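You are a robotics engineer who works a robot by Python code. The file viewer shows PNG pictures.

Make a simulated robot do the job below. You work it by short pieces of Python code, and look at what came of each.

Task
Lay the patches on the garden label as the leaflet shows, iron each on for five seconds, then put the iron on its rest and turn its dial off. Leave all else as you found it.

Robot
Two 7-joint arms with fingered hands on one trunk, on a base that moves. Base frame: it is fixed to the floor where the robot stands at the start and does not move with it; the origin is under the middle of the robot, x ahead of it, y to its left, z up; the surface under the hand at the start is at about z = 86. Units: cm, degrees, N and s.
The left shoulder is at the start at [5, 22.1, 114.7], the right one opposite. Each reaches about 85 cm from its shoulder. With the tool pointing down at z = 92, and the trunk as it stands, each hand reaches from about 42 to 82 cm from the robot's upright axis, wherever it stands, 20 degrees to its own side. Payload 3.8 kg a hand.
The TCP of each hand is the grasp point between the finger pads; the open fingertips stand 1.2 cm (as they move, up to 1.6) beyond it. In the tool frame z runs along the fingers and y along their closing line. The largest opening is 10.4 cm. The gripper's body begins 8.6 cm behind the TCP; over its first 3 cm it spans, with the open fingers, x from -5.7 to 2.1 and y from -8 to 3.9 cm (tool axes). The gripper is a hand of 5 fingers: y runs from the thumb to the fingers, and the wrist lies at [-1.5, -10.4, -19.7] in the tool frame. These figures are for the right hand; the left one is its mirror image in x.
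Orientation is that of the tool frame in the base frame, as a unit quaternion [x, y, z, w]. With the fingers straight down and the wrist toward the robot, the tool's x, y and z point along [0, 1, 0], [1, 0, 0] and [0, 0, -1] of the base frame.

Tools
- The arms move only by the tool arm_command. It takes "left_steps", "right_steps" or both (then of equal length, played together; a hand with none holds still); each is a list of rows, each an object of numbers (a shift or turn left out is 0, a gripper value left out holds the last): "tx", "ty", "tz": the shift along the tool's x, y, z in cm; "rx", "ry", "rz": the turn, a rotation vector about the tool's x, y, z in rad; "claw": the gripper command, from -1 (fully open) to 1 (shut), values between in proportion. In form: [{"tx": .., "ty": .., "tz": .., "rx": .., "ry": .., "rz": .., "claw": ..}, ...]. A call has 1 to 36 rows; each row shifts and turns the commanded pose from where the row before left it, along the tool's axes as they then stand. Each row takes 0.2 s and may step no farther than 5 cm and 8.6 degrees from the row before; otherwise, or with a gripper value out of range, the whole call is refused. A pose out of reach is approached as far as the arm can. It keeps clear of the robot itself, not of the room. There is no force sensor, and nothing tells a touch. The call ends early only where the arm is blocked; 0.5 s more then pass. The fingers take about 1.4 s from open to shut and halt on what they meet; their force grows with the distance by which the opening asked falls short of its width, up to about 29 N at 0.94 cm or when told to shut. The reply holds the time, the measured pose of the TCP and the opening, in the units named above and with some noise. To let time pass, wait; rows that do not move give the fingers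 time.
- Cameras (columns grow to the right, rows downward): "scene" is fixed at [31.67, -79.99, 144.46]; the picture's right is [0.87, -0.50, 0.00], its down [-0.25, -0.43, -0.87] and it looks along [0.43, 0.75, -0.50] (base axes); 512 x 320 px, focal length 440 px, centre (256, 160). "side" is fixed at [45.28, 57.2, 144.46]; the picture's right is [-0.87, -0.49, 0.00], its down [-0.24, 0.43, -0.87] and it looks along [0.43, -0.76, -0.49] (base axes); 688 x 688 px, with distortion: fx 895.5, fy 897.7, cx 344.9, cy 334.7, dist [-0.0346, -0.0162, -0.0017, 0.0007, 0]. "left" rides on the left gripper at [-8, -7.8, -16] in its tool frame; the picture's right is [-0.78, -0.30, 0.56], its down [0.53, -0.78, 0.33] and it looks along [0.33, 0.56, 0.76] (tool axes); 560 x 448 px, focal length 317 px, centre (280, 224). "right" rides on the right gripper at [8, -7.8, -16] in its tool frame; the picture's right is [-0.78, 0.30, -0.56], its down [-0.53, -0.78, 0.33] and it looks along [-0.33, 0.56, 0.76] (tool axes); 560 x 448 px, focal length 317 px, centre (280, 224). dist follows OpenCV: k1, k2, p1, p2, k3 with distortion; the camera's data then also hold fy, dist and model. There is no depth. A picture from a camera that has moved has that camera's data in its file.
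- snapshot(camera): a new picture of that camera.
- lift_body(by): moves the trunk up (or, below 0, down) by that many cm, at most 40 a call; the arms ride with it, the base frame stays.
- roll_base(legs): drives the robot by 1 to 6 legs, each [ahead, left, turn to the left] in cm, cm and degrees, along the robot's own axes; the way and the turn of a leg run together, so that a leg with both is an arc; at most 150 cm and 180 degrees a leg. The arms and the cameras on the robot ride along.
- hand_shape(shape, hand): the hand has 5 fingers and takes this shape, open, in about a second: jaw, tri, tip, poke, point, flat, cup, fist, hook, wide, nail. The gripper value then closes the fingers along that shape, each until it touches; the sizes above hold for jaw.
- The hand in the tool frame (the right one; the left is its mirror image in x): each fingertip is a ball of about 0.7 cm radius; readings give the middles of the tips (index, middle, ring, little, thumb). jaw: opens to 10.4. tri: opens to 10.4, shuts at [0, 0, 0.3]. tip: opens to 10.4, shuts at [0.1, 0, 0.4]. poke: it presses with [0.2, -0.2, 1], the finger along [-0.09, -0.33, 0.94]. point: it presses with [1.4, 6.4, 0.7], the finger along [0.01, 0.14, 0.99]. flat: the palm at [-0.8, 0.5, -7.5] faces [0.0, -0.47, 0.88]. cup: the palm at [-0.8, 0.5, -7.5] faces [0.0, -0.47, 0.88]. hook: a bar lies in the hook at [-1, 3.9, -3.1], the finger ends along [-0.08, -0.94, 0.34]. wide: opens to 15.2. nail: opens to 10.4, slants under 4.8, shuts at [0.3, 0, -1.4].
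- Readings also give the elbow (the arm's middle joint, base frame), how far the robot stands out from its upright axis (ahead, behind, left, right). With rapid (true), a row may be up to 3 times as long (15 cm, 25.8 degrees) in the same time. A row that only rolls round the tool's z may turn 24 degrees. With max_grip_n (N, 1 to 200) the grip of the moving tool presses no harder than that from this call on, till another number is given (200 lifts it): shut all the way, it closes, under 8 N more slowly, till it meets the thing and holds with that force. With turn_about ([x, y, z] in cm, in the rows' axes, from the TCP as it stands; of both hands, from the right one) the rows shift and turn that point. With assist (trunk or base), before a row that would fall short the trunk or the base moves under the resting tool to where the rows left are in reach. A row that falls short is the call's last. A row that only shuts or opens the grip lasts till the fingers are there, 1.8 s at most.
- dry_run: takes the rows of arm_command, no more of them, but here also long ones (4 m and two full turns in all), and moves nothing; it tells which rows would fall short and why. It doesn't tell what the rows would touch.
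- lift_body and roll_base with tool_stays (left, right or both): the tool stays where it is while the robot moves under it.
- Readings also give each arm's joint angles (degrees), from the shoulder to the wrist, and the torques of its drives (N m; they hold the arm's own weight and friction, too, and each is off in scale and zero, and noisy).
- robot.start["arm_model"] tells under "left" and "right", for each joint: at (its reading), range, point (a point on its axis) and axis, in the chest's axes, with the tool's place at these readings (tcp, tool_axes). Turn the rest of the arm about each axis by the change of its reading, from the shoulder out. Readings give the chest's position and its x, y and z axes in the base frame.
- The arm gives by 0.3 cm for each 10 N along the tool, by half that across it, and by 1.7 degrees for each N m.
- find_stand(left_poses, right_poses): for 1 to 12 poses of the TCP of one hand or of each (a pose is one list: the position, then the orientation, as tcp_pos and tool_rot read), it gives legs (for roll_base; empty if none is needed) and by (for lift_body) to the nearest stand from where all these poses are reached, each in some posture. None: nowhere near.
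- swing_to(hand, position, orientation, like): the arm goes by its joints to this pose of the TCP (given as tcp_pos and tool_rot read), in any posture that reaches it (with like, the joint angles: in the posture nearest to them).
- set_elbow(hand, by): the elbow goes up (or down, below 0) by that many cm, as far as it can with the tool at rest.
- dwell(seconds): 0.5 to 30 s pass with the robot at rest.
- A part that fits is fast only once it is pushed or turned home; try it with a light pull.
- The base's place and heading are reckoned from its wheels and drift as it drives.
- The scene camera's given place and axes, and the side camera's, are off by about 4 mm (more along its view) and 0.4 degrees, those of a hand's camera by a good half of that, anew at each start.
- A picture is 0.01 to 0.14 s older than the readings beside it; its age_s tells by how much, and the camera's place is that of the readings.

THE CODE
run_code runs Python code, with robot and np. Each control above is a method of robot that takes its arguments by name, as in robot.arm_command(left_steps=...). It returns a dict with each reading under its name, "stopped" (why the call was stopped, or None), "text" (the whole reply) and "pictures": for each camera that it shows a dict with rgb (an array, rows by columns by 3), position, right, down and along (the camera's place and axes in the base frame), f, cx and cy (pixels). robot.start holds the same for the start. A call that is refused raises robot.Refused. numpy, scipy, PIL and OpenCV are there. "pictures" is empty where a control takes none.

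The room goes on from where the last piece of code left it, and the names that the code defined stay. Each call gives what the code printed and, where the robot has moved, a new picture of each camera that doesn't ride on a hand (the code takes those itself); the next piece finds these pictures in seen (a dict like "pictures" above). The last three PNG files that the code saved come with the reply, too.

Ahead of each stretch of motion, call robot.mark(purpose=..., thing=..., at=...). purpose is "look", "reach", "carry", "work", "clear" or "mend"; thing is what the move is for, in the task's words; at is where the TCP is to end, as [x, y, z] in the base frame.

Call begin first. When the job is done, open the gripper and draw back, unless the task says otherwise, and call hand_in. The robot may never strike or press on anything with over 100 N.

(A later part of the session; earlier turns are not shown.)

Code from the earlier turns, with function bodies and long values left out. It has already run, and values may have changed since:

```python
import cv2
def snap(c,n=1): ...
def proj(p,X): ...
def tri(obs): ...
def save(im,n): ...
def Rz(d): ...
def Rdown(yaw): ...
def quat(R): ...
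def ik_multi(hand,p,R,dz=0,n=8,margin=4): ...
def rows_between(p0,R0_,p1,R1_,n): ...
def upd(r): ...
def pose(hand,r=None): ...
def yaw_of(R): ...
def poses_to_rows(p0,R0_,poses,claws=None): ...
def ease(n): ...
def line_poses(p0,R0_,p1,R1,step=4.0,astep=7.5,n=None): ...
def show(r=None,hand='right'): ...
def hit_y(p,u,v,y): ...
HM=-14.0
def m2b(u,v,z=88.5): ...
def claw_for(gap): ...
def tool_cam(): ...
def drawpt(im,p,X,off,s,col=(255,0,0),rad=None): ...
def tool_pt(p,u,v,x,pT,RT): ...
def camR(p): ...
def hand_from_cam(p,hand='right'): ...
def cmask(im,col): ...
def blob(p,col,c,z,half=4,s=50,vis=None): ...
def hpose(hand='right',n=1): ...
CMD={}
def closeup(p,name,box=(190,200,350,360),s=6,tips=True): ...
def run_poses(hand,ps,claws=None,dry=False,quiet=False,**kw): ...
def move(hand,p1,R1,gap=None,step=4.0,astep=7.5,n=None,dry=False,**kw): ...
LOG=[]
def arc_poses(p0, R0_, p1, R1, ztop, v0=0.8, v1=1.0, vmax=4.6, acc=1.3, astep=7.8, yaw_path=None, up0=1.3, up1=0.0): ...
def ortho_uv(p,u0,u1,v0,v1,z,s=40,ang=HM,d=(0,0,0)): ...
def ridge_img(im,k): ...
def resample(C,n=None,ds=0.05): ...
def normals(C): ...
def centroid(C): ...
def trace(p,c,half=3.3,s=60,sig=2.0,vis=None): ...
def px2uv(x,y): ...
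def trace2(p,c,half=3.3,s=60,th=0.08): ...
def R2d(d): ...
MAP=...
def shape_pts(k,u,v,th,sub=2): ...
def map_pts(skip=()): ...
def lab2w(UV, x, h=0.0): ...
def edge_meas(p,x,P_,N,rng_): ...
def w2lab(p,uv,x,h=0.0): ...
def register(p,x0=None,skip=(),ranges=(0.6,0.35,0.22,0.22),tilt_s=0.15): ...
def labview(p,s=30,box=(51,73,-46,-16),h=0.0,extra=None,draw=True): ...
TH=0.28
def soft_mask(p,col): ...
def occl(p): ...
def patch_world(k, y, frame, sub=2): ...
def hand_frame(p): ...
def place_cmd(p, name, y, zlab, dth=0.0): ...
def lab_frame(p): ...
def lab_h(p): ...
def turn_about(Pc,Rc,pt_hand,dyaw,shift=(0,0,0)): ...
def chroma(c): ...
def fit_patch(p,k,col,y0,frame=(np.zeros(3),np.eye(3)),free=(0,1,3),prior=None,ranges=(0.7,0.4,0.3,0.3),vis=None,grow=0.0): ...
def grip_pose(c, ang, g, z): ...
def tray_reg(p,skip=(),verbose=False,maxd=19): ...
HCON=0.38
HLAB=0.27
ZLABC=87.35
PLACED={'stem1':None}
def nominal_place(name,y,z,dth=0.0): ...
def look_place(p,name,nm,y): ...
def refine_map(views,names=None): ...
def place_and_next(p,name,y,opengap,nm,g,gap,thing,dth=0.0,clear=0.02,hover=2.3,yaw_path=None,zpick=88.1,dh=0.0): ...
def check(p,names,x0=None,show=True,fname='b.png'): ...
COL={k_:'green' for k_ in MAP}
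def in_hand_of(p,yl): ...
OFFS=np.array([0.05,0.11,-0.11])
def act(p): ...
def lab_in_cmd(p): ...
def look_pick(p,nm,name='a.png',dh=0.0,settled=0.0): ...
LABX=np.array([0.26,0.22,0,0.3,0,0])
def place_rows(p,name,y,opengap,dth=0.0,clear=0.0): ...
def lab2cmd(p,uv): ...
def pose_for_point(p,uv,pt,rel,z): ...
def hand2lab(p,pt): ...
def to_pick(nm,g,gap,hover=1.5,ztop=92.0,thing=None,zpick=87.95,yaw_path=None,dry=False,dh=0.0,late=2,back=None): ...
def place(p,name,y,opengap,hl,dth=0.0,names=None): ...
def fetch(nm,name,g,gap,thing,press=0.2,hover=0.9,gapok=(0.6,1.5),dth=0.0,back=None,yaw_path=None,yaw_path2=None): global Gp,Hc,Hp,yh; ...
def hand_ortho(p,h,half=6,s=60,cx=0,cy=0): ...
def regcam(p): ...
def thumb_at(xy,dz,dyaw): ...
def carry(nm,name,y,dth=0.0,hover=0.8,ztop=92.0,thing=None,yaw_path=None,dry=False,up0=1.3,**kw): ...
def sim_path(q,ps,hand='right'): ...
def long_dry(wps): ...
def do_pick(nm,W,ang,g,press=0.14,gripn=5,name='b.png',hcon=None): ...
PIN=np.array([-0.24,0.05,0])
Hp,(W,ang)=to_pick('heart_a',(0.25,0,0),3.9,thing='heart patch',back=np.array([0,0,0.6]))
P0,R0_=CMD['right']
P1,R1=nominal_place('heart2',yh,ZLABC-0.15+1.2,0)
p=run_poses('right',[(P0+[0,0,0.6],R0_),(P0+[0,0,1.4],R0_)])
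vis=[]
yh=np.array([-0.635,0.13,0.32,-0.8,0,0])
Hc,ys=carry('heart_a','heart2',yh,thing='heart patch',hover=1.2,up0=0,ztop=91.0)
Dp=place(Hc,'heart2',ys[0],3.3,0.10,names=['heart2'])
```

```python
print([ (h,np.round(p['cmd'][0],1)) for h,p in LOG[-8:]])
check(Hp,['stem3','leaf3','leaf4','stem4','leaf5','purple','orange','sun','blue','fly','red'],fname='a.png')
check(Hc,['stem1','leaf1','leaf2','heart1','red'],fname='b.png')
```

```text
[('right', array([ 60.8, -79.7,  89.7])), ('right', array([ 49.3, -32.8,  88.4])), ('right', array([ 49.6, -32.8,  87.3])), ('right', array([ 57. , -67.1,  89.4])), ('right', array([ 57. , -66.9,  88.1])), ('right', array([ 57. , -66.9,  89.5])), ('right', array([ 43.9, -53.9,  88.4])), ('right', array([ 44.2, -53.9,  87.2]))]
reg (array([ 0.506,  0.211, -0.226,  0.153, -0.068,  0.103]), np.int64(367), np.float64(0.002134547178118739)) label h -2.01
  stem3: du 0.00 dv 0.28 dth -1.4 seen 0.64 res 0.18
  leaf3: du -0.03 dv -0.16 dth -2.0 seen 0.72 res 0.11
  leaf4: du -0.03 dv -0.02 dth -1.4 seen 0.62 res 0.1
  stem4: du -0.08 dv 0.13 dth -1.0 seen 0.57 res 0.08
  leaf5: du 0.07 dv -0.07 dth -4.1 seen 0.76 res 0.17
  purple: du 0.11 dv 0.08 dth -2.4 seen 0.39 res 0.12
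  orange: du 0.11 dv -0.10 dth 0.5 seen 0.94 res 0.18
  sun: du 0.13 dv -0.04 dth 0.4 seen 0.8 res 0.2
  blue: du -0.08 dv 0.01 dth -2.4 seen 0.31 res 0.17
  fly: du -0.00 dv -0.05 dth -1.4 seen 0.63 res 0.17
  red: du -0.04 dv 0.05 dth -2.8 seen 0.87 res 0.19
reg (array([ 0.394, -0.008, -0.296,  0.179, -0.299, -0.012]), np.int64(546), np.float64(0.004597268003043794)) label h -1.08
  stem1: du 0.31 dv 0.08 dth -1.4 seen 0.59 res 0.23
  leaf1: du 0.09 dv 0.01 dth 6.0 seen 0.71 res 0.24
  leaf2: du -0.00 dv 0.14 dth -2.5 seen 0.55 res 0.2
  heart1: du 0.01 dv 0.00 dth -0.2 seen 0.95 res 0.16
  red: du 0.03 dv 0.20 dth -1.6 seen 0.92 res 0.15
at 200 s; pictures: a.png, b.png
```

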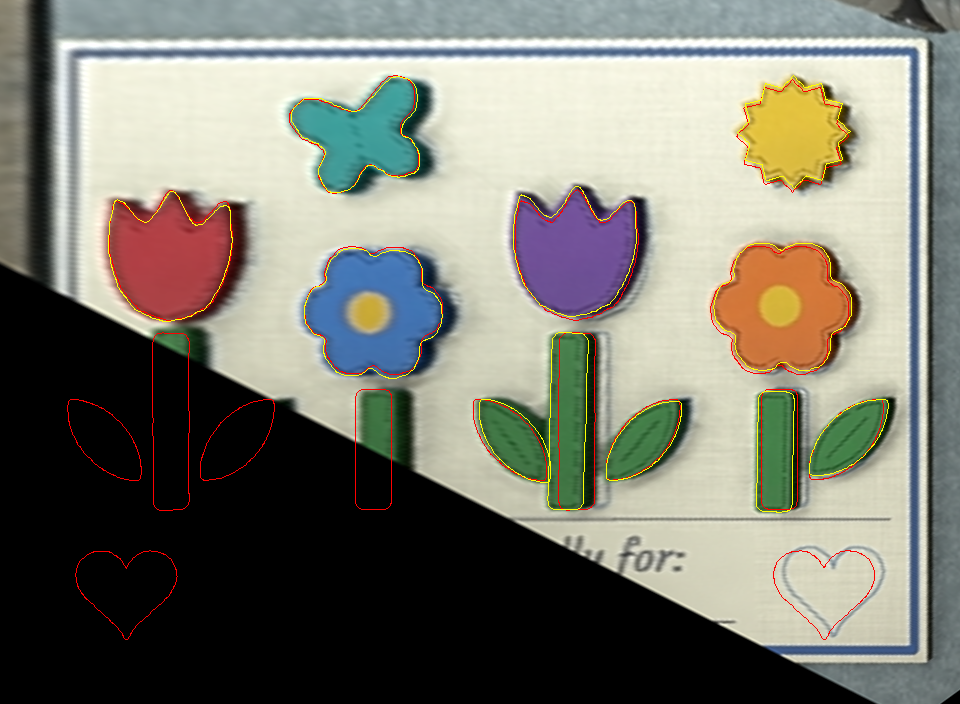

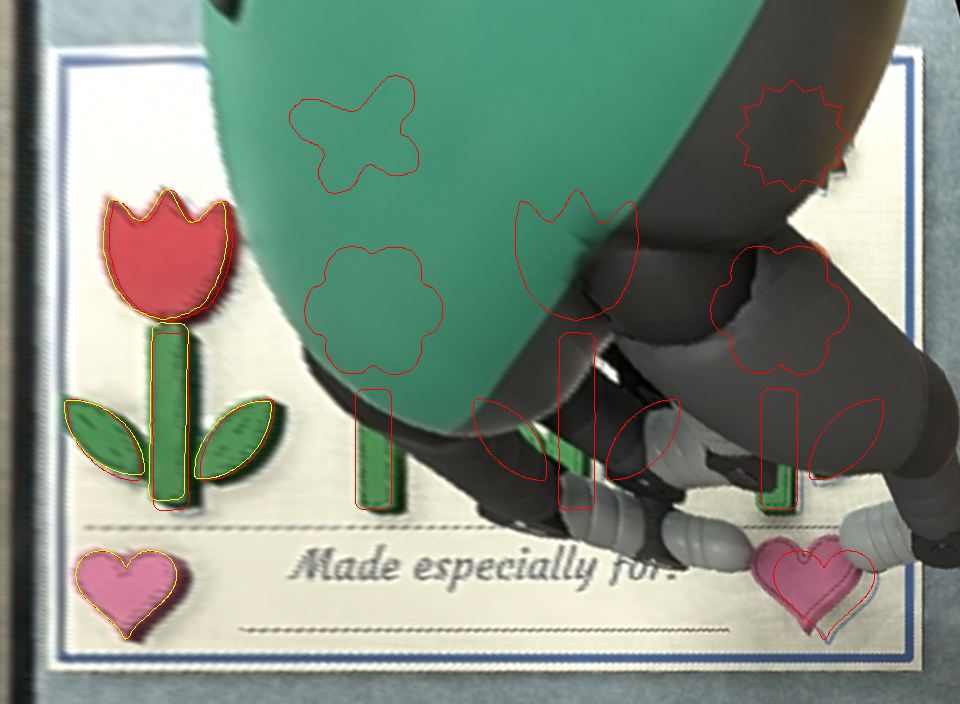

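```python
out=[]
for i in range(-26,0):
    h,p=LOG[i]
    try:
        x0=LABX.copy();x0[:3]+=Rz(-HM)@(p['hand'][0]-p['cmd'][0])
        r=register(p,x0,skip=list(PLACED))
    except Exception as e:
        continue
    s=f"{i} {np.round(p['cmd'][0],1)} n={r[1]} "
    for nm in ['stem1','stem3','red','stem4','stem2']:
        k,u,v,th=MAP[nm]
        try:
            y,fr,res=fit_patch(p,k,COL[nm],[u+(0.2 if nm=='stem1' else 0),v+(0.25 if nm=='stem3' else 0),TH/2,th,0,0],lab_frame(p))
        except Exception: continue
        if fr>0.45: s+=f"| {nm} {y[0]-u:.2f} {y[1]-v:.2f} {y[3]-th:.1f} ({fr},{res})"
    print(s)
p=LOG[-1][1];k,u,v,th=MAP['stem1']
save(np.hstack([labview(p,60,(u-5,u+5,v-4,v+4),h=TH)[:598,:478],labview(p,60,(u-5,u+5,v-4,v+4),h=0)[:598,:478]]),'a.png')
```

```text
-26 [ 44.4 -63.7  88.1] n=482 | stem1 0.25 -0.37 -10.7 (0.51,0.52)| red -0.07 -0.50 -2.6 (0.88,0.38)| stem2 0.01 -0.54 -0.2 (0.91,0.27)
-25 [ 52.3 -54.5  88.4] n=371 | stem1 0.19 0.03 -4.9 (0.59,0.39)| stem4 -0.06 0.11 -0.8 (0.6,0.09)| stem2 0.03 -0.23 0.5 (0.73,0.13)
-24 [ 52.5 -54.4  87.2] n=392 | stem1 0.31 0.16 -3.6 (0.71,0.48)| stem3 -0.01 0.31 -0.8 (0.52,0.23)| stem4 -0.07 0.12 -1.0 (0.61,0.1)| stem2 -0.03 -0.16 0.5 (0.94,0.11)
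-23 [ 49.2 -71.2  89.4] n=345 | stem3 0.03 0.32 -1.4 (0.61,0.11)| stem4 -0.05 0.15 -0.8 (0.66,0.1)
numpy/_core/fromnumeric.py:3860: RuntimeWarning: Mean of empty slice.
  return _methods._mean(a, axis=axis, dtype=dtype,
numpy/_core/_methods.py:144: RuntimeWarning: invalid value encountered in scalar divide
  ret = ret.dtype.type(ret / rcount)
-22 [ 49.2 -71.2  88. ] n=0 
-21 [ 57.3 -56.3  88.4] n=408 | stem1 0.29 0.07 -0.0 (0.5,0.19)| stem3 -0.00 0.29 -1.2 (0.77,0.14)| red -0.04 0.21 -2.3 (0.66,0.15)| stem4 -0.06 0.11 -0.8 (0.61,0.08)| stem2 -0.03 -0.15 1.1 (1.0,0.1)
-20 [ 57.7 -56.3  87.3] n=338 | stem3 -0.01 0.29 -1.0 (0.76,0.12)| red -0.04 0.21 -2.4 (0.66,0.12)| stem4 -0.07 0.11 -0.9 (0.6,0.1)| stem2 -0.04 -0.16 0.9 (1.0,0.1)
-19 [ 58.5 -85.2  89.4] n=0 
-18 [ 58.6 -85.4  88.1] n=0 
-17 [ 58.4 -85.4  88. ] n=0 
-16 [ 60.2 -43.   88.4] n=271 | stem1 0.19 0.04 0.9 (0.72,0.13)| stem3 -0.01 0.33 -1.3 (0.83,0.32)| red -0.05 0.20 -2.0 (0.62,0.15)| stem2 -0.03 -0.12 0.9 (1.0,0.19)
-15 [ 60.2 -43.   87.4] n=254 | stem1 0.19 0.06 1.1 (0.73,0.14)| stem3 -0.01 0.38 -1.2 (0.78,0.32)| red -0.06 0.22 -2.6 (0.61,0.15)| stem2 -0.03 -0.08 0.9 (1.0,0.21)
-14 [ 60.  -79.5  89.4] n=0 
-13 [ 60.3 -79.7  88. ] n=0 
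-12 [ 48.3 -32.4  88.4] n=108 | stem2 0.06 -0.23 0.9 (0.6,0.11)
-11 [ 60.5 -80.   94. ] n=0 
-10 [ 60.8 -79.8  89.4] n=0 
-9 [ 60.8 -79.7  88.2] n=0 
-8 [ 60.8 -79.7  89.7] n=0 
-7 [ 49.3 -32.8  88.4] n=156 
-6 [ 49.6 -32.8  87.3] n=122 
-5 [ 57.  -67.1  89.4] n=367 | stem3 0.00 0.28 -1.4 (0.64,0.18)| red -0.04 0.05 -2.8 (0.87,0.19)| stem4 -0.08 0.13 -1.0 (0.57,0.08)
-4 [ 57.  -66.9  88.1] n=344 | stem3 -0.03 0.33 -1.4 (0.65,0.16)| red -0.08 0.22 -3.2 (0.67,0.12)| stem4 -0.07 0.15 -1.1 (0.59,0.07)
-3 [ 57.  -66.9  89.5] n=361 | stem3 0.01 0.27 -1.7 (0.56,0.14)| red -0.04 0.03 -2.4 (0.89,0.23)| stem4 -0.08 0.13 -1.0 (0.61,0.09)| stem2 -0.10 -0.23 -0.1 (0.56,0.08)
-2 [ 43.9 -53.9  88.4] n=546 | stem1 0.31 0.08 -1.4 (0.59,0.23)| red 0.03 0.20 -1.6 (0.92,0.15)| stem2 0.03 -0.14 0.6 (0.6,0.13)
-1 [ 44.2 -53.9  87.2] n=546 | stem1 0.33 0.15 -2.3 (0.68,0.36)| red 0.05 0.22 -1.3 (0.95,0.13)| stem2 0.03 -0.12 0.8 (0.81,0.1)
at 200 s; pictures: a.png
```

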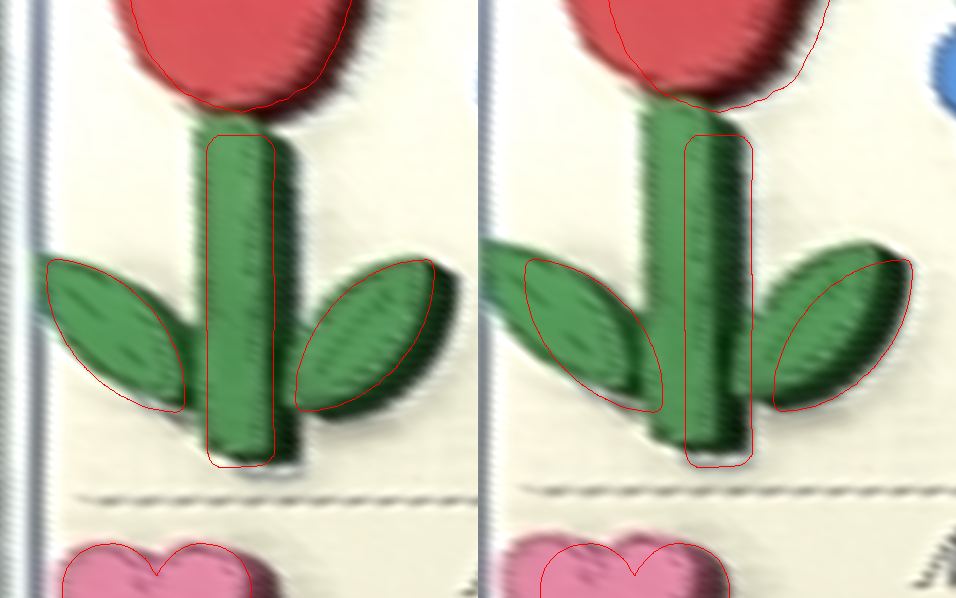

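```python
print(PIN,HCON,HLAB,ZLABC,OFFS)
P1,R1=pose_for_point(Dp,(61.8,-33.68),PIN[:2],90-1.0,88.25)
ps=arc_poses(*CMD['right'],P1,R1,89.8,v0=0.8,v1=0.5,up0=1.4,up1=0.5)
cl=[None]*2+[claw_for(2.2)]*(len(ps)-2)
t_=run_poses('right',ps,cl,dry=True);print(t_[:200],len(ps))
assert t_.startswith('every')
robot.mark(purpose='mend',thing='third stem patch',at=[float(P1[0]),float(P1[1]),87.2])
p=run_poses('right',ps,cl)
check(p,['stem3','heart2','stem4','leaf3','leaf4'],show=False)
k,u,v,th=MAP['stem3']
print('pinch at',hand2lab(p,PIN))
save(np.hstack([labview(p,45,(u-4,u+6.6,v-5.3,v+5.3),h=TH)[:476,:476],closeup(p,None,s=3,tips=False)[:476]]),'a.png')
```

```text
[-0.24  0.05  0.  ] 0.38 0.27 87.35 [ 0.05  0.11 -0.11]
every row is in reach
right fingertips at the last pose, as now bent (base frame): [[52.9, -45.3, 89.5], [53.2, -48.1, 92.9], [54.8, -48.9, 93.8], [55.8, -49.3, 94.4], [51.7, -49.9, 89.6]] 7
t=202.2 cmd [ 52.529 -47.65   88.25 ] yaw 75.2 | err cam [-0.196 -0.101 -0.312] read [-0.059 -0.12  -0.23 ] rot [0.018 0.317 0.226] gap 2.14 tips [ 0.3   1.86 -1.32  0.18 -1.89 -1.45] q=[78.5, 55.5, -78.9, 110.4, 93.6, -55.1, -26.2]
reg (array([ 0.208,  0.166, -0.222,  0.34 , -0.088,  0.039]), np.int64(475), np.float64(0.0026123681503035724)) label h -0.81
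  stem3: du 0.02 dv 0.34 dth -1.5 seen 0.73 res 0.17
  heart2: du -0.00 dv 0.09 dth 0.9 seen 0.99 res 0.4
  stem4: du -0.05 dv 0.18 dth -0.2 seen 0.88 res 0.36
  leaf3: du -0.03 dv -0.05 dth -2.3 seen 0.91 res 0.23
  leaf4: du -0.02 dv 0.08 dth 1.0 seen 0.92 res 0.14
pinch at [ 61.866 -33.787   0.807]
at 202 s; pictures: scene, side, a.png
```

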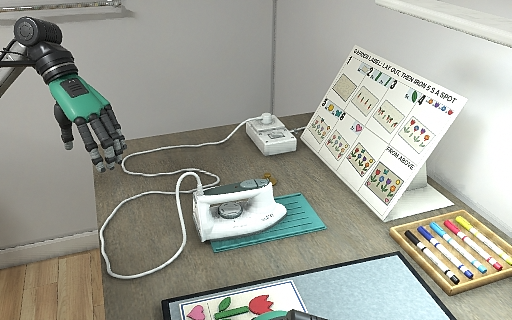

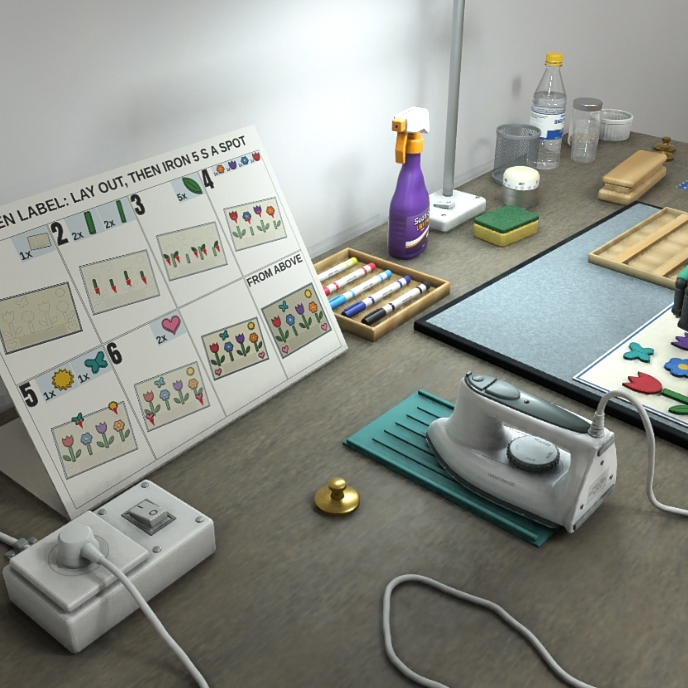

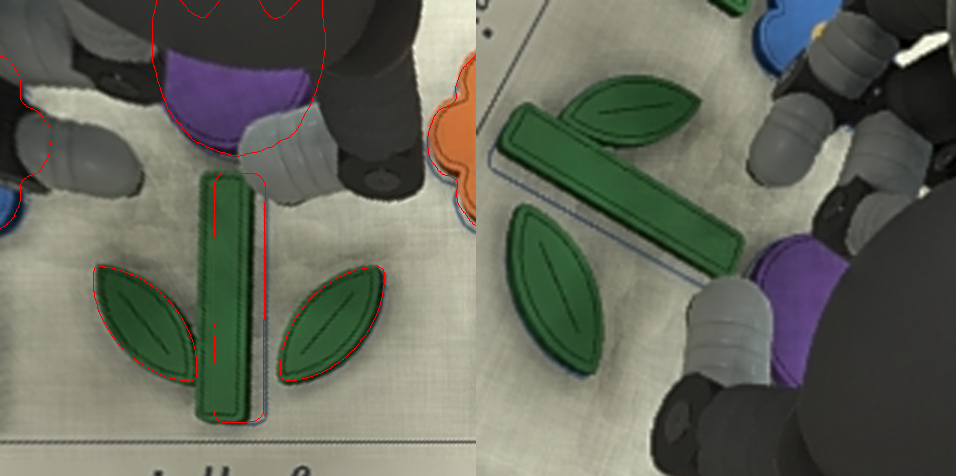

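```python
P0,R0_=CMD['right']
cur=hand2lab(p,PIN)
d=np.array([61.6,-33.74])-cur[:2]
P1=P0+np.r_[R2d(HM)@d,-0.93]
q=run_poses('right',[(P1+[0,0,0.35],R0_),(P1,R0_),(P1,R0_),(P1,R0_)],[None,None,None,1.0],max_grip_n=5)
check(q,['stem3','leaf3','leaf4','purple'],show=False);print('pinch at',hand2lab(q,PIN))
save(np.hstack([labview(q,45,(u-4,u+6.6,v-5.3,v+5.3),h=TH)[:476,:476],closeup(q,None,s=3,tips=False)[:476]]),'a.png')
```

```text
t=204.4 cmd [ 52.282 -47.54   87.32 ] yaw 75.2 | err cam [-0.227  0.129 -0.225] read [-0.112  0.02  -0.12 ] rot [-0.004  0.32   0.202] gap 0.49 tips [ 0.36  0.8  -1.37  0.3  -1.34 -1.56] q=[77.6, 55.4, -79.4, 110.7, 92.5, -54.0, -26.0]
reg (array([ 0.216,  0.27 , -0.154,  0.33 , -0.126,  0.035]), np.int64(510), np.float64(0.0023434242887094246)) label h 0.11
  stem3: du 0.00 dv 0.32 dth -2.3 seen 0.55 res 0.15
  leaf3: du -0.02 dv -0.05 dth -2.2 seen 0.92 res 0.17
  leaf4: du -0.01 dv 0.07 dth 1.3 seen 0.92 res 0.13
  purple: du -0.30 dv -0.46 dth -44.3 seen 0.1 res 0.63
pinch at [ 61.507 -33.625  -0.106]
at 204 s; pictures: scene, side, a.png
```

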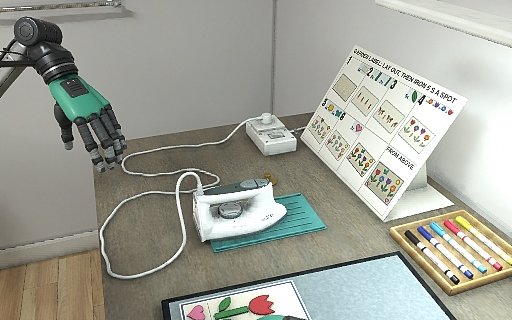

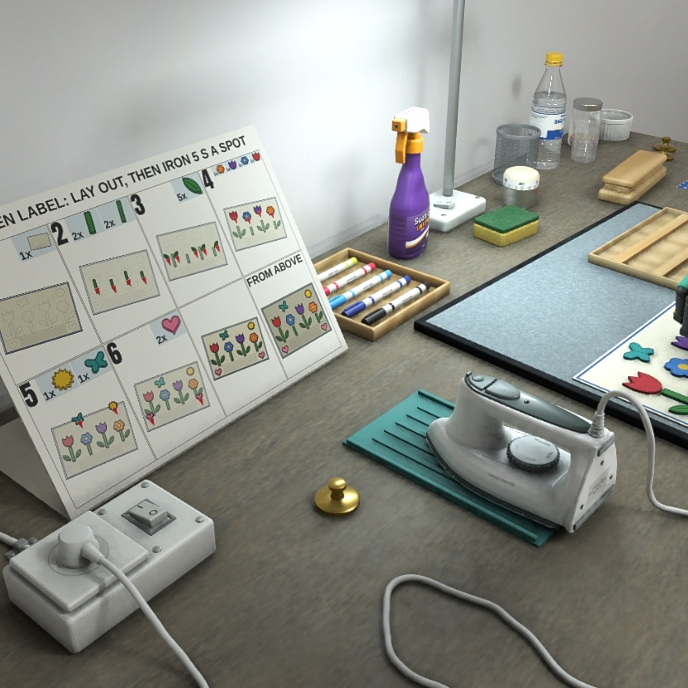

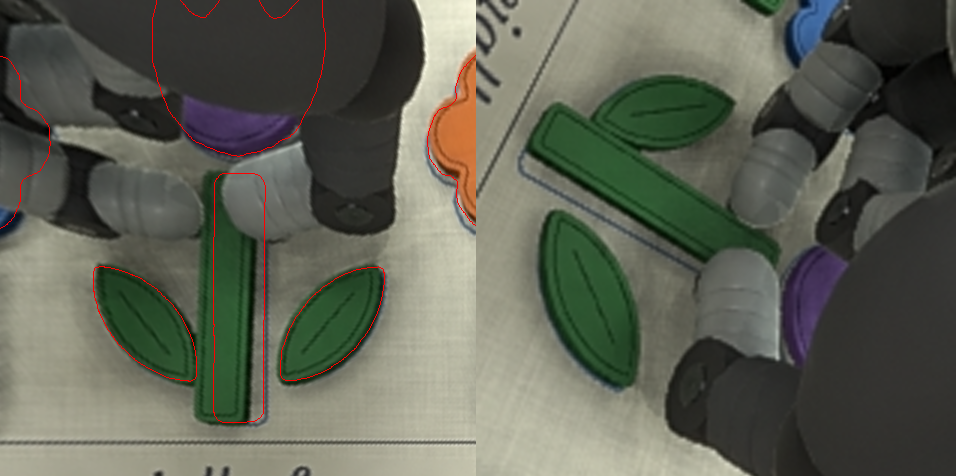

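```python
P0,R0_=CMD['right']
P1=P0+np.r_[R2d(HM)@np.array([0.02,-0.32]),0.03];R1=Rz(2.0)@R0_
robot.mark(purpose='mend',thing='third stem patch',at=[float(x) for x in P1])
q=run_poses('right',[(P1,R1),(P1,R1)])
check(q,['stem3','leaf3','leaf4'],show=False);print('pinch at',hand2lab(q,PIN))
save(np.hstack([labview(q,45,(u-4,u+6.6,v-5.3,v+5.3),h=TH)[:476,:476],closeup(q,None,s=3,tips=False)[:476]]),'a.png')
```

```text
t=205.1 cmd [ 52.224 -47.856  87.35 ] yaw 77.2 | err cam [-0.07   0.035 -0.23 ] read [-0.064 -0.024 -0.1  ] rot [-0.062  0.263  0.081] gap 0.44 tips [ 0.36  0.8  -1.37  0.3  -1.34 -1.56] q=[77.4, 55.5, -78.9, 109.9, 94.5, -55.0, -29.4]
reg (array([ 0.327,  0.24 , -0.191,  0.209, -0.184, -0.041]), np.int64(498), np.float64(0.002276876280343788)) label h 0.05
  stem3: du 0.08 dv -0.15 dth 1.5 seen 0.49 res 0.23
  leaf3: du -0.01 dv -0.03 dth -2.5 seen 1.0 res 0.31
  leaf4: du -0.02 dv 0.09 dth 1.1 seen 0.97 res 0.16
pinch at [ 61.595 -33.977  -0.048]
at 205 s; pictures: scene, side, a.png
```

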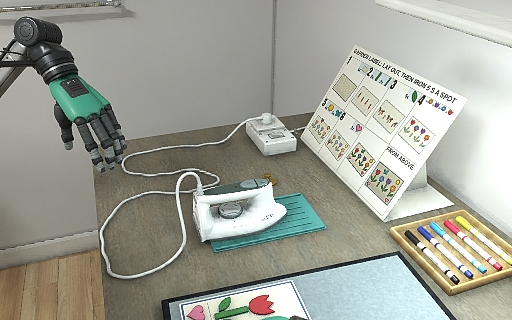

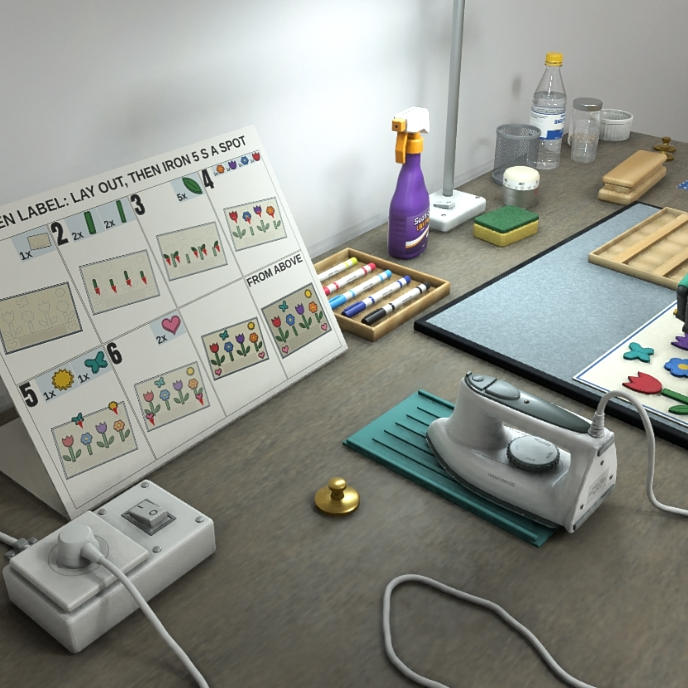

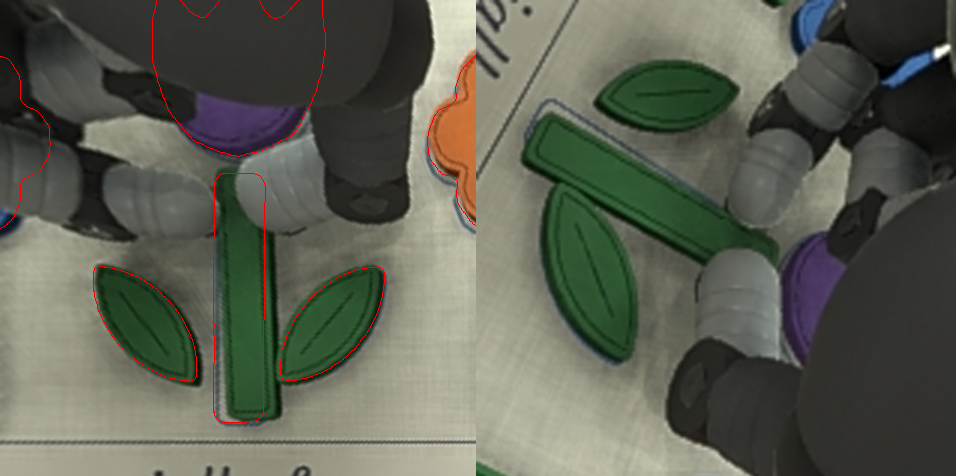

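```python
P0,R0_=CMD['right']
P1=P0+np.r_[R2d(HM)@np.array([-0.04,0.08]),0.0];R1=Rz(-1.7)@R0_
q=run_poses('right',[(P1,R1),(P1,R1),(P1,R1)],[None,None,claw_for(1.9)])
check(q,['stem3','leaf3','leaf4'],show=False);print('pinch at',hand2lab(q,PIN))
save(np.hstack([labview(q,45,(u-4,u+6.6,v-5.3,v+5.3),h=TH)[:476,:476],closeup(q,None,s=3,tips=False)[:476]]),'a.png')
```

```text
t=206.8 cmd [ 52.205 -47.768  87.35 ] yaw 75.5 | err cam [-0.07   0.042 -0.254] read [-0.015  0.038 -0.15 ] rot [-0.058  0.227  0.374] gap 1.79 tips [ 0.3   1.68 -1.29  0.1  -1.78 -1.54] q=[77.4, 55.6, -79.1, 110.5, 93.1, -54.3, -27.0]
reg (array([ 0.342,  0.185, -0.183,  0.321, -0.143, -0.086]), np.int64(483), np.float64(0.002346722374873281)) label h 0.08
  stem3: du 0.01 dv 0.03 dth 0.2 seen 0.84 res 0.24
  leaf3: du 0.00 dv -0.02 dth -2.9 seen 1.0 res 0.24
  leaf4: du -0.00 dv 0.07 dth 1.7 seen 1.0 res 0.21
pinch at [ 61.534 -33.828  -0.077]
at 207 s; pictures: scene, side, a.png
```

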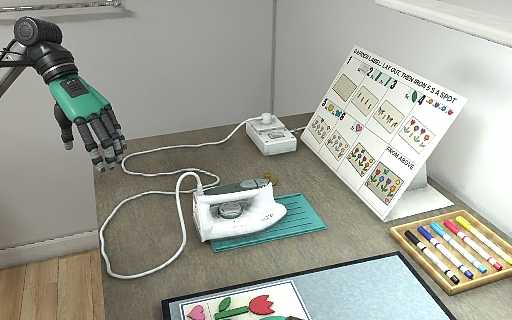

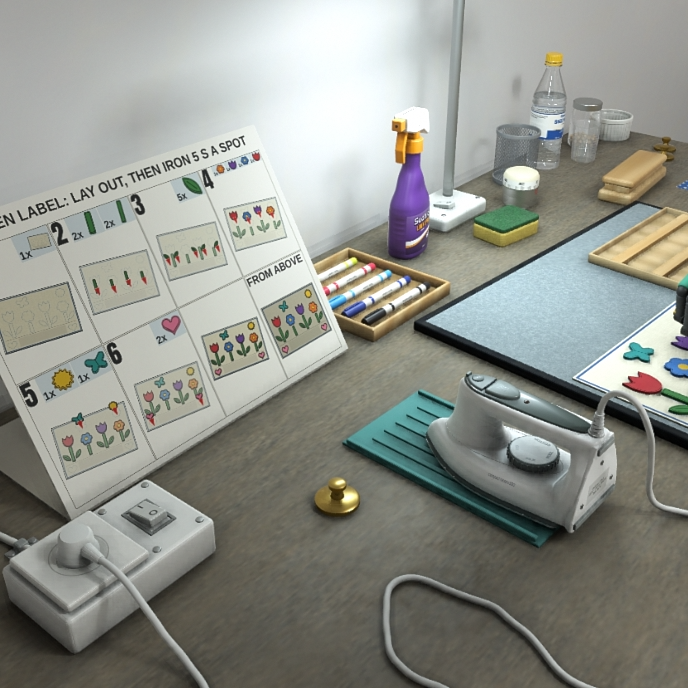

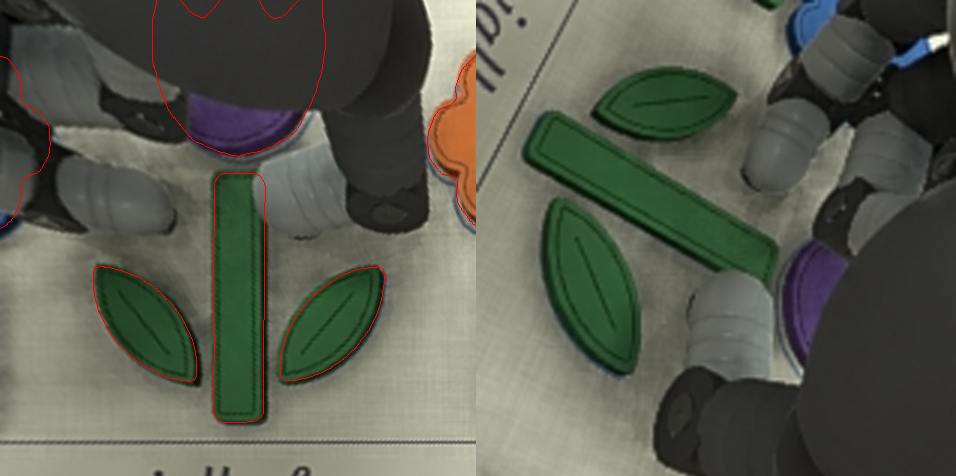

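```python
SC=snap('scene',8);SD=snap('side',8)
print(SC['position'],SD['position'])
```

```text
[ 31.67 -79.99 144.46] [ 45.28  57.2  144.46]
at 207 s; pictures: none, as the robot has not moved
```

```python
def gcrop(p,box,s,step=10,pts=(),lines=(),gamma=1.0):
    x0,y0,x1,y1=box
    M=np.array([[s,0,-x0*s],[0,s,-y0*s]],float)
    src=p['rgb'] if gamma==1 else (255*(p['rgb']/255.)**gamma).astype(np.uint8)
    im=cv2.warpAffine(src,M,(int((x1-x0)*s),int((y1-y0)*s)),flags=cv2.INTER_CUBIC)
    if step:
        for x in range(int(np.ceil(x0/step)*step),int(x1),step):
            c=int((x-x0)*s);cv2.line(im,(c,0),(c,8),(255,0,0),1);cv2.putText(im,str(x),(c-12,20),0,0.38,(255,0,0),1)
        for y in range(int(np.ceil(y0/step)*step),int(y1),step):
            c=int((y-y0)*s);cv2.line(im,(0,c),(8,c),(255,0,0),1);cv2.putText(im,str(y),(10,c+4),0,0.38,(255,0,0),1)
    for X in pts:
        q=(proj(p,X)-[x0,y0])*s;cv2.drawMarker(im,tuple(int(round(a)) for a in q),(255,0,255),cv2.MARKER_CROSS,9,1)
    for i,L in enumerate(lines):
        q=(proj(p,L)-[x0,y0])*s;cv2.polylines(im,[np.round(q*16).astype(np.int32)],False,[(255,255,0),(255,0,0),(0,255,0),(0,128,255),(255,0,255)][i%5],1,shift=4)
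    return im
save(gcrop(SC,(170,160,310,260),8),'a.png')
save(gcrop(SD,(400,355,650,560),5),'b.png')
pH=[p for h,p in LOG if np.allclose(p['cmd'][0][:2],[49.338,-32.801],atol=0.01)][0]
save(gcrop(pH,(330,0,560,230),4.5),'c.png')
```

```text
at 207 s; pictures: a.png, b.png, c.png
```

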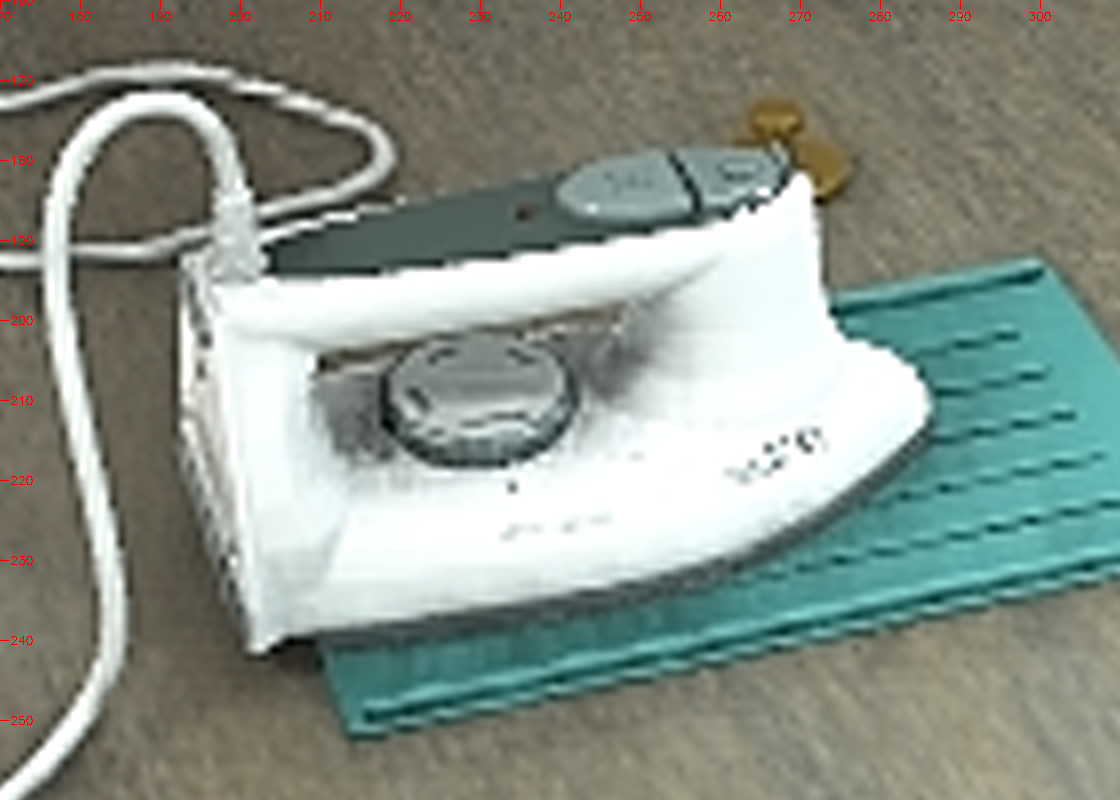

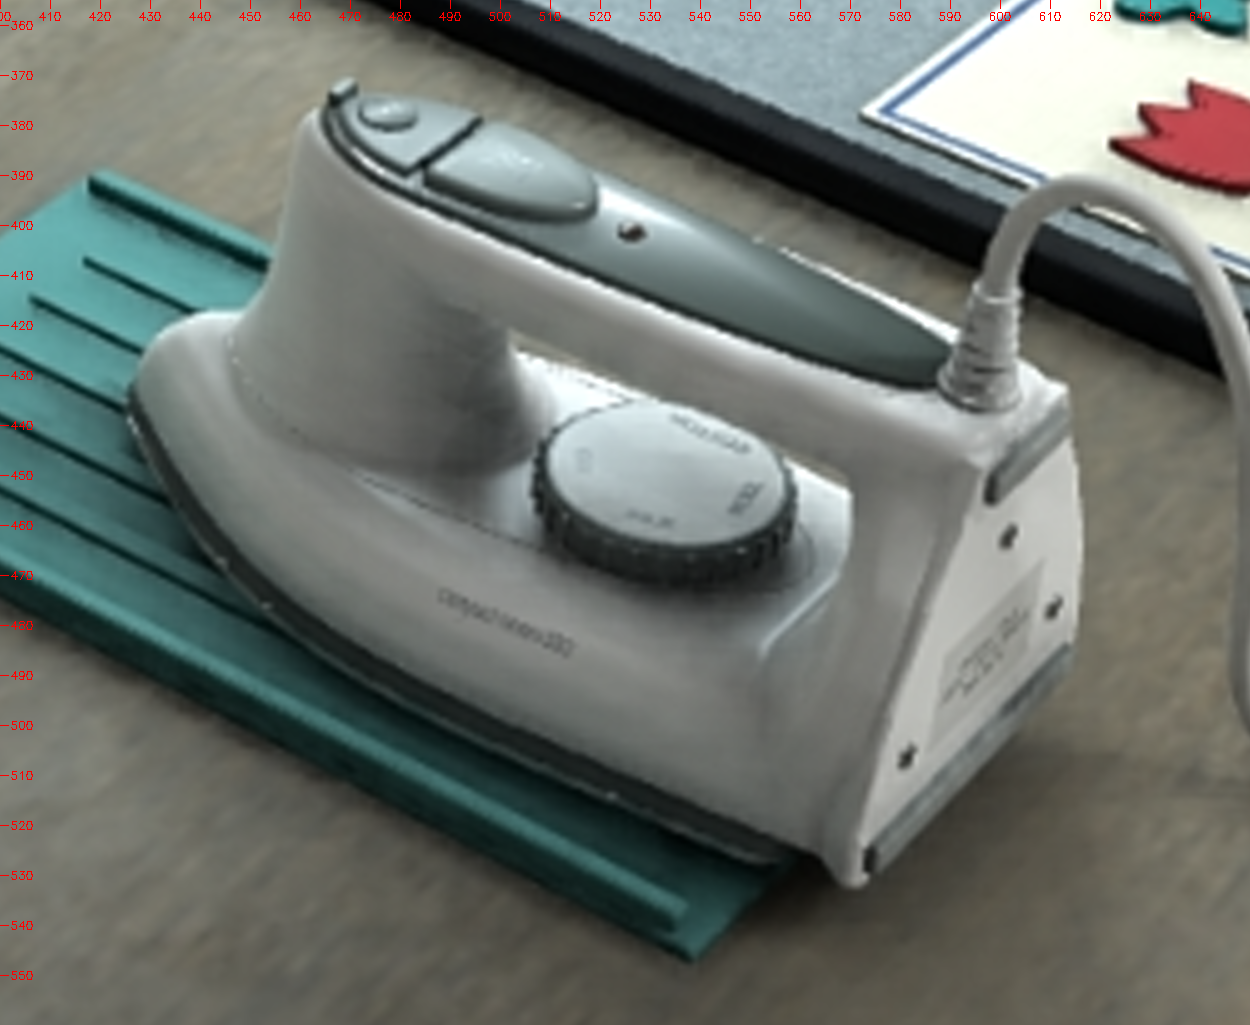

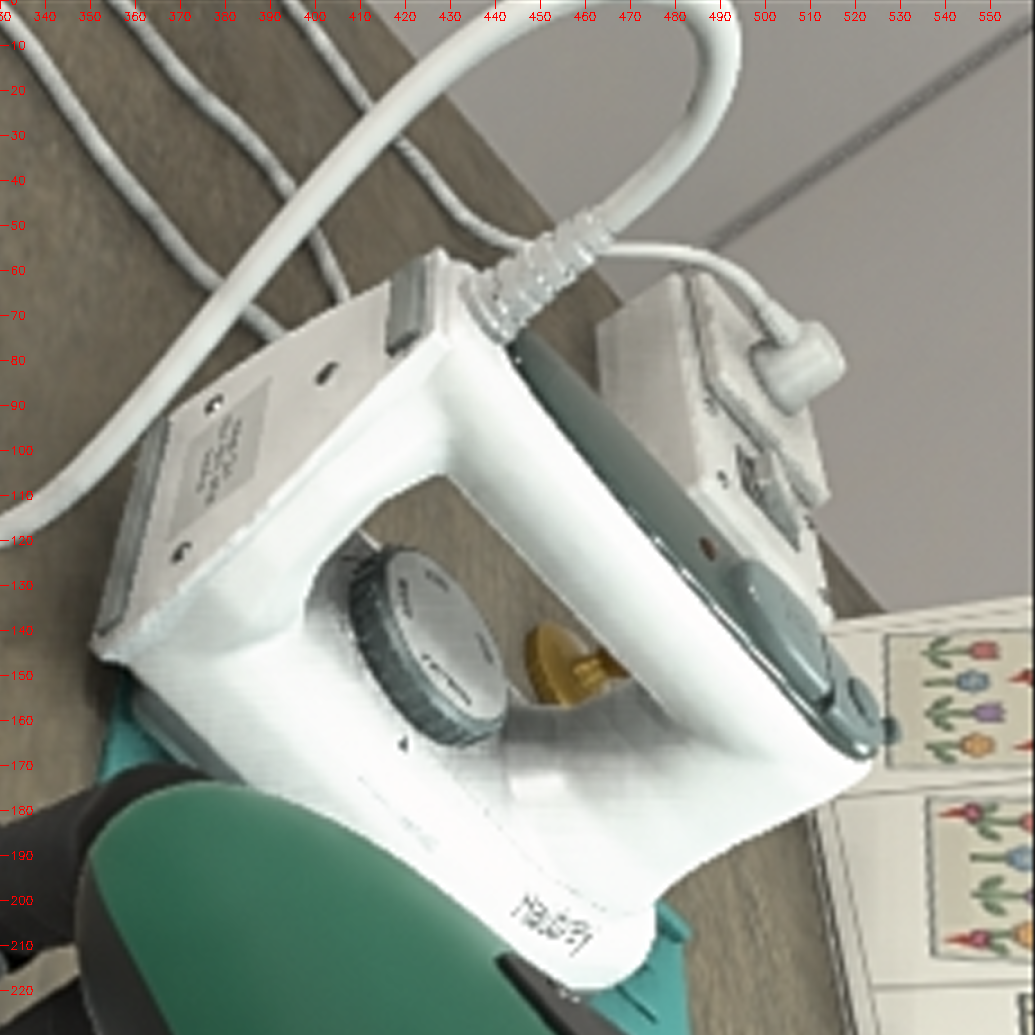

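```python
S0=robot.start['pictures']['side']
a=gcrop(SD,(95,470,215,570),6,step=20,gamma=1.3)
b=np.vstack([gcrop(S0,(506,386,546,416),10,step=0),gcrop(SD,(506,386,546,416),10,step=0)])
save(np.hstack([a,b]),'a.png')
save(gcrop(SC,(235,105,305,165),12,step=20,gamma=1.5),'b.png')
print(S0['rgb'][399:404,523:530].reshape(-1,3).tolist()[::3])
print(SD['rgb'][399:404,523:530].reshape(-1,3).tolist()[::3])
LAMP,e=tri([(SC,235.6,186.7),(SD,526,401.2),(pH,487.5,121.8)]);print(LAMP,e)
ims=[]
for i,(h,p) in enumerate(LOG):
    d=LAMP-np.array(p['position'])
    if d@np.array(p['along'])>5:
        q_=proj(p,LAMP)
        if 8<q_[0]<552 and 8<q_[1]<440:
            im=gcrop(p,(q_[0]-10,q_[1]-10,q_[0]+10,q_[1]+10),6,step=0)[:119,:119].copy();cv2.putText(im,str(i),(2,12),0,0.45,(255,0,0),1);ims.append(im)
print(len(ims))
while len(ims)%10: ims.append(np.zeros((119,119,3),np.uint8))
save(np.vstack([np.hstack(ims[i:i+10]) for i in range(0,len(ims),10)]),'c.png')
```

```text
[[15, 15, 15], [16, 16, 16], [43, 45, 44], [18, 19, 18], [40, 41, 40], [15, 16, 15], [43, 44, 43], [15, 16, 15], [45, 45, 44], [41, 41, 42], [45, 45, 44], [36, 36, 36]]
[[188, 206, 209], [190, 203, 204], [216, 230, 233], [178, 188, 189], [138, 146, 146], [103, 112, 113], [58, 56, 53], [155, 170, 171], [43, 43, 41], [109, 119, 119], [93, 103, 103], [119, 128, 127]]
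[ 65.084 -14.084  95.974] [array([2.1, 0.3]), array([2.8, 3.7]), array([ 3.2, -3.2])]
20
at 207 s; pictures: a.png, b.png, c.png
```

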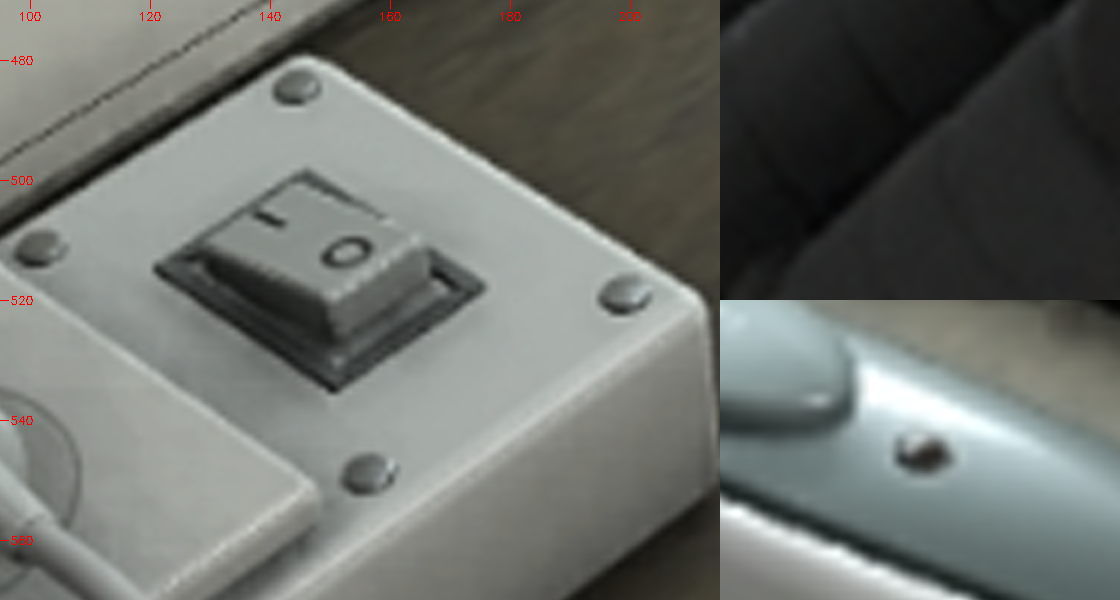

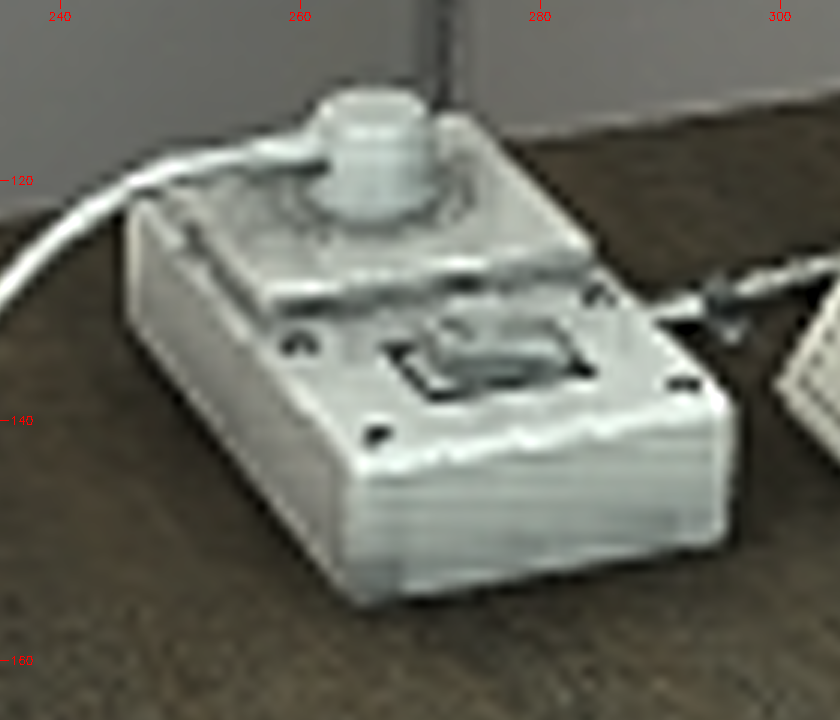

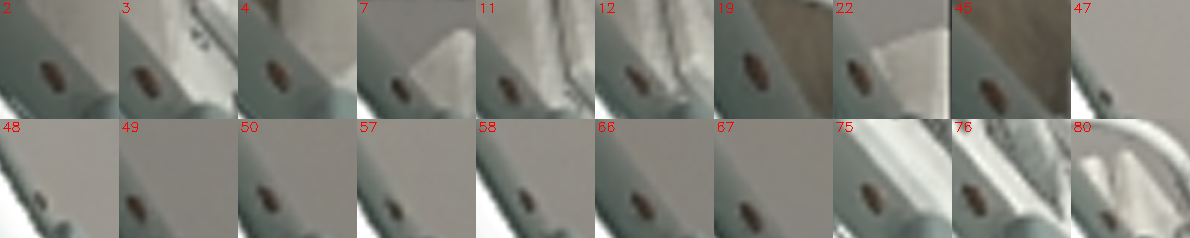

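```python
for i in (2,3,4,7,11,19,22,45,49,66,75,76,80,81,82,83,84,85,86):
    if i<len(LOG): print(i,np.round(LOG[i][1]['position'],1),np.round(proj(LOG[i][1],LAMP)))
save(gcrop(LOG[19][1],(330,0,560,230),4.5,gamma=1.6),'a.png')
save(gcrop(LOG[80][1],(380,0,560,180),5.5,gamma=1.6),'b.png')
save(gcrop(LOG[3][1],(330,0,560,230),4.5,gamma=1.6),'c.png')
```

```text
2 [ 44.  -40.9 105. ] [446.  72.]
3 [ 44.  -40.8 102.9] [475.  66.]
4 [ 43.6 -40.2 106. ] [431.  79.]
7 [ 41.3 -53.2 104.6] [448.  14.]
11 [ 41.9 -47.  103.7] [464.  40.]
19 [ 49.9 -43.2 104.1] [548. 244.]
22 [ 45.9 -44.9 103. ] [550. 189.]
45 [ 49.3 -42.1 104.2] [412.  21.]
49 [ 49.6 -52.  103.8] [522. 139.]
66 [ 52.2 -50.6 104.1] [447.  30.]
75 [ 39.7 -38.7 104.2] [491. 119.]
76 [ 39.7 -38.4 103. ] [500. 104.]
80 [ 34.2 -59.9 104.2] [478.  18.]
81 [ 34.2 -59.5 103.1] [483.   7.]
82 [ 42.7 -53.3 104. ] [444.  -7.]
83 [ 42.4 -53.  103.1] [454. -11.]
84 [ 42.7 -53.7 103.1] [459.  -4.]
85 [ 42.5 -53.3 103.1] [454. -10.]
at 207 s; pictures: a.png, b.png, c.png
```

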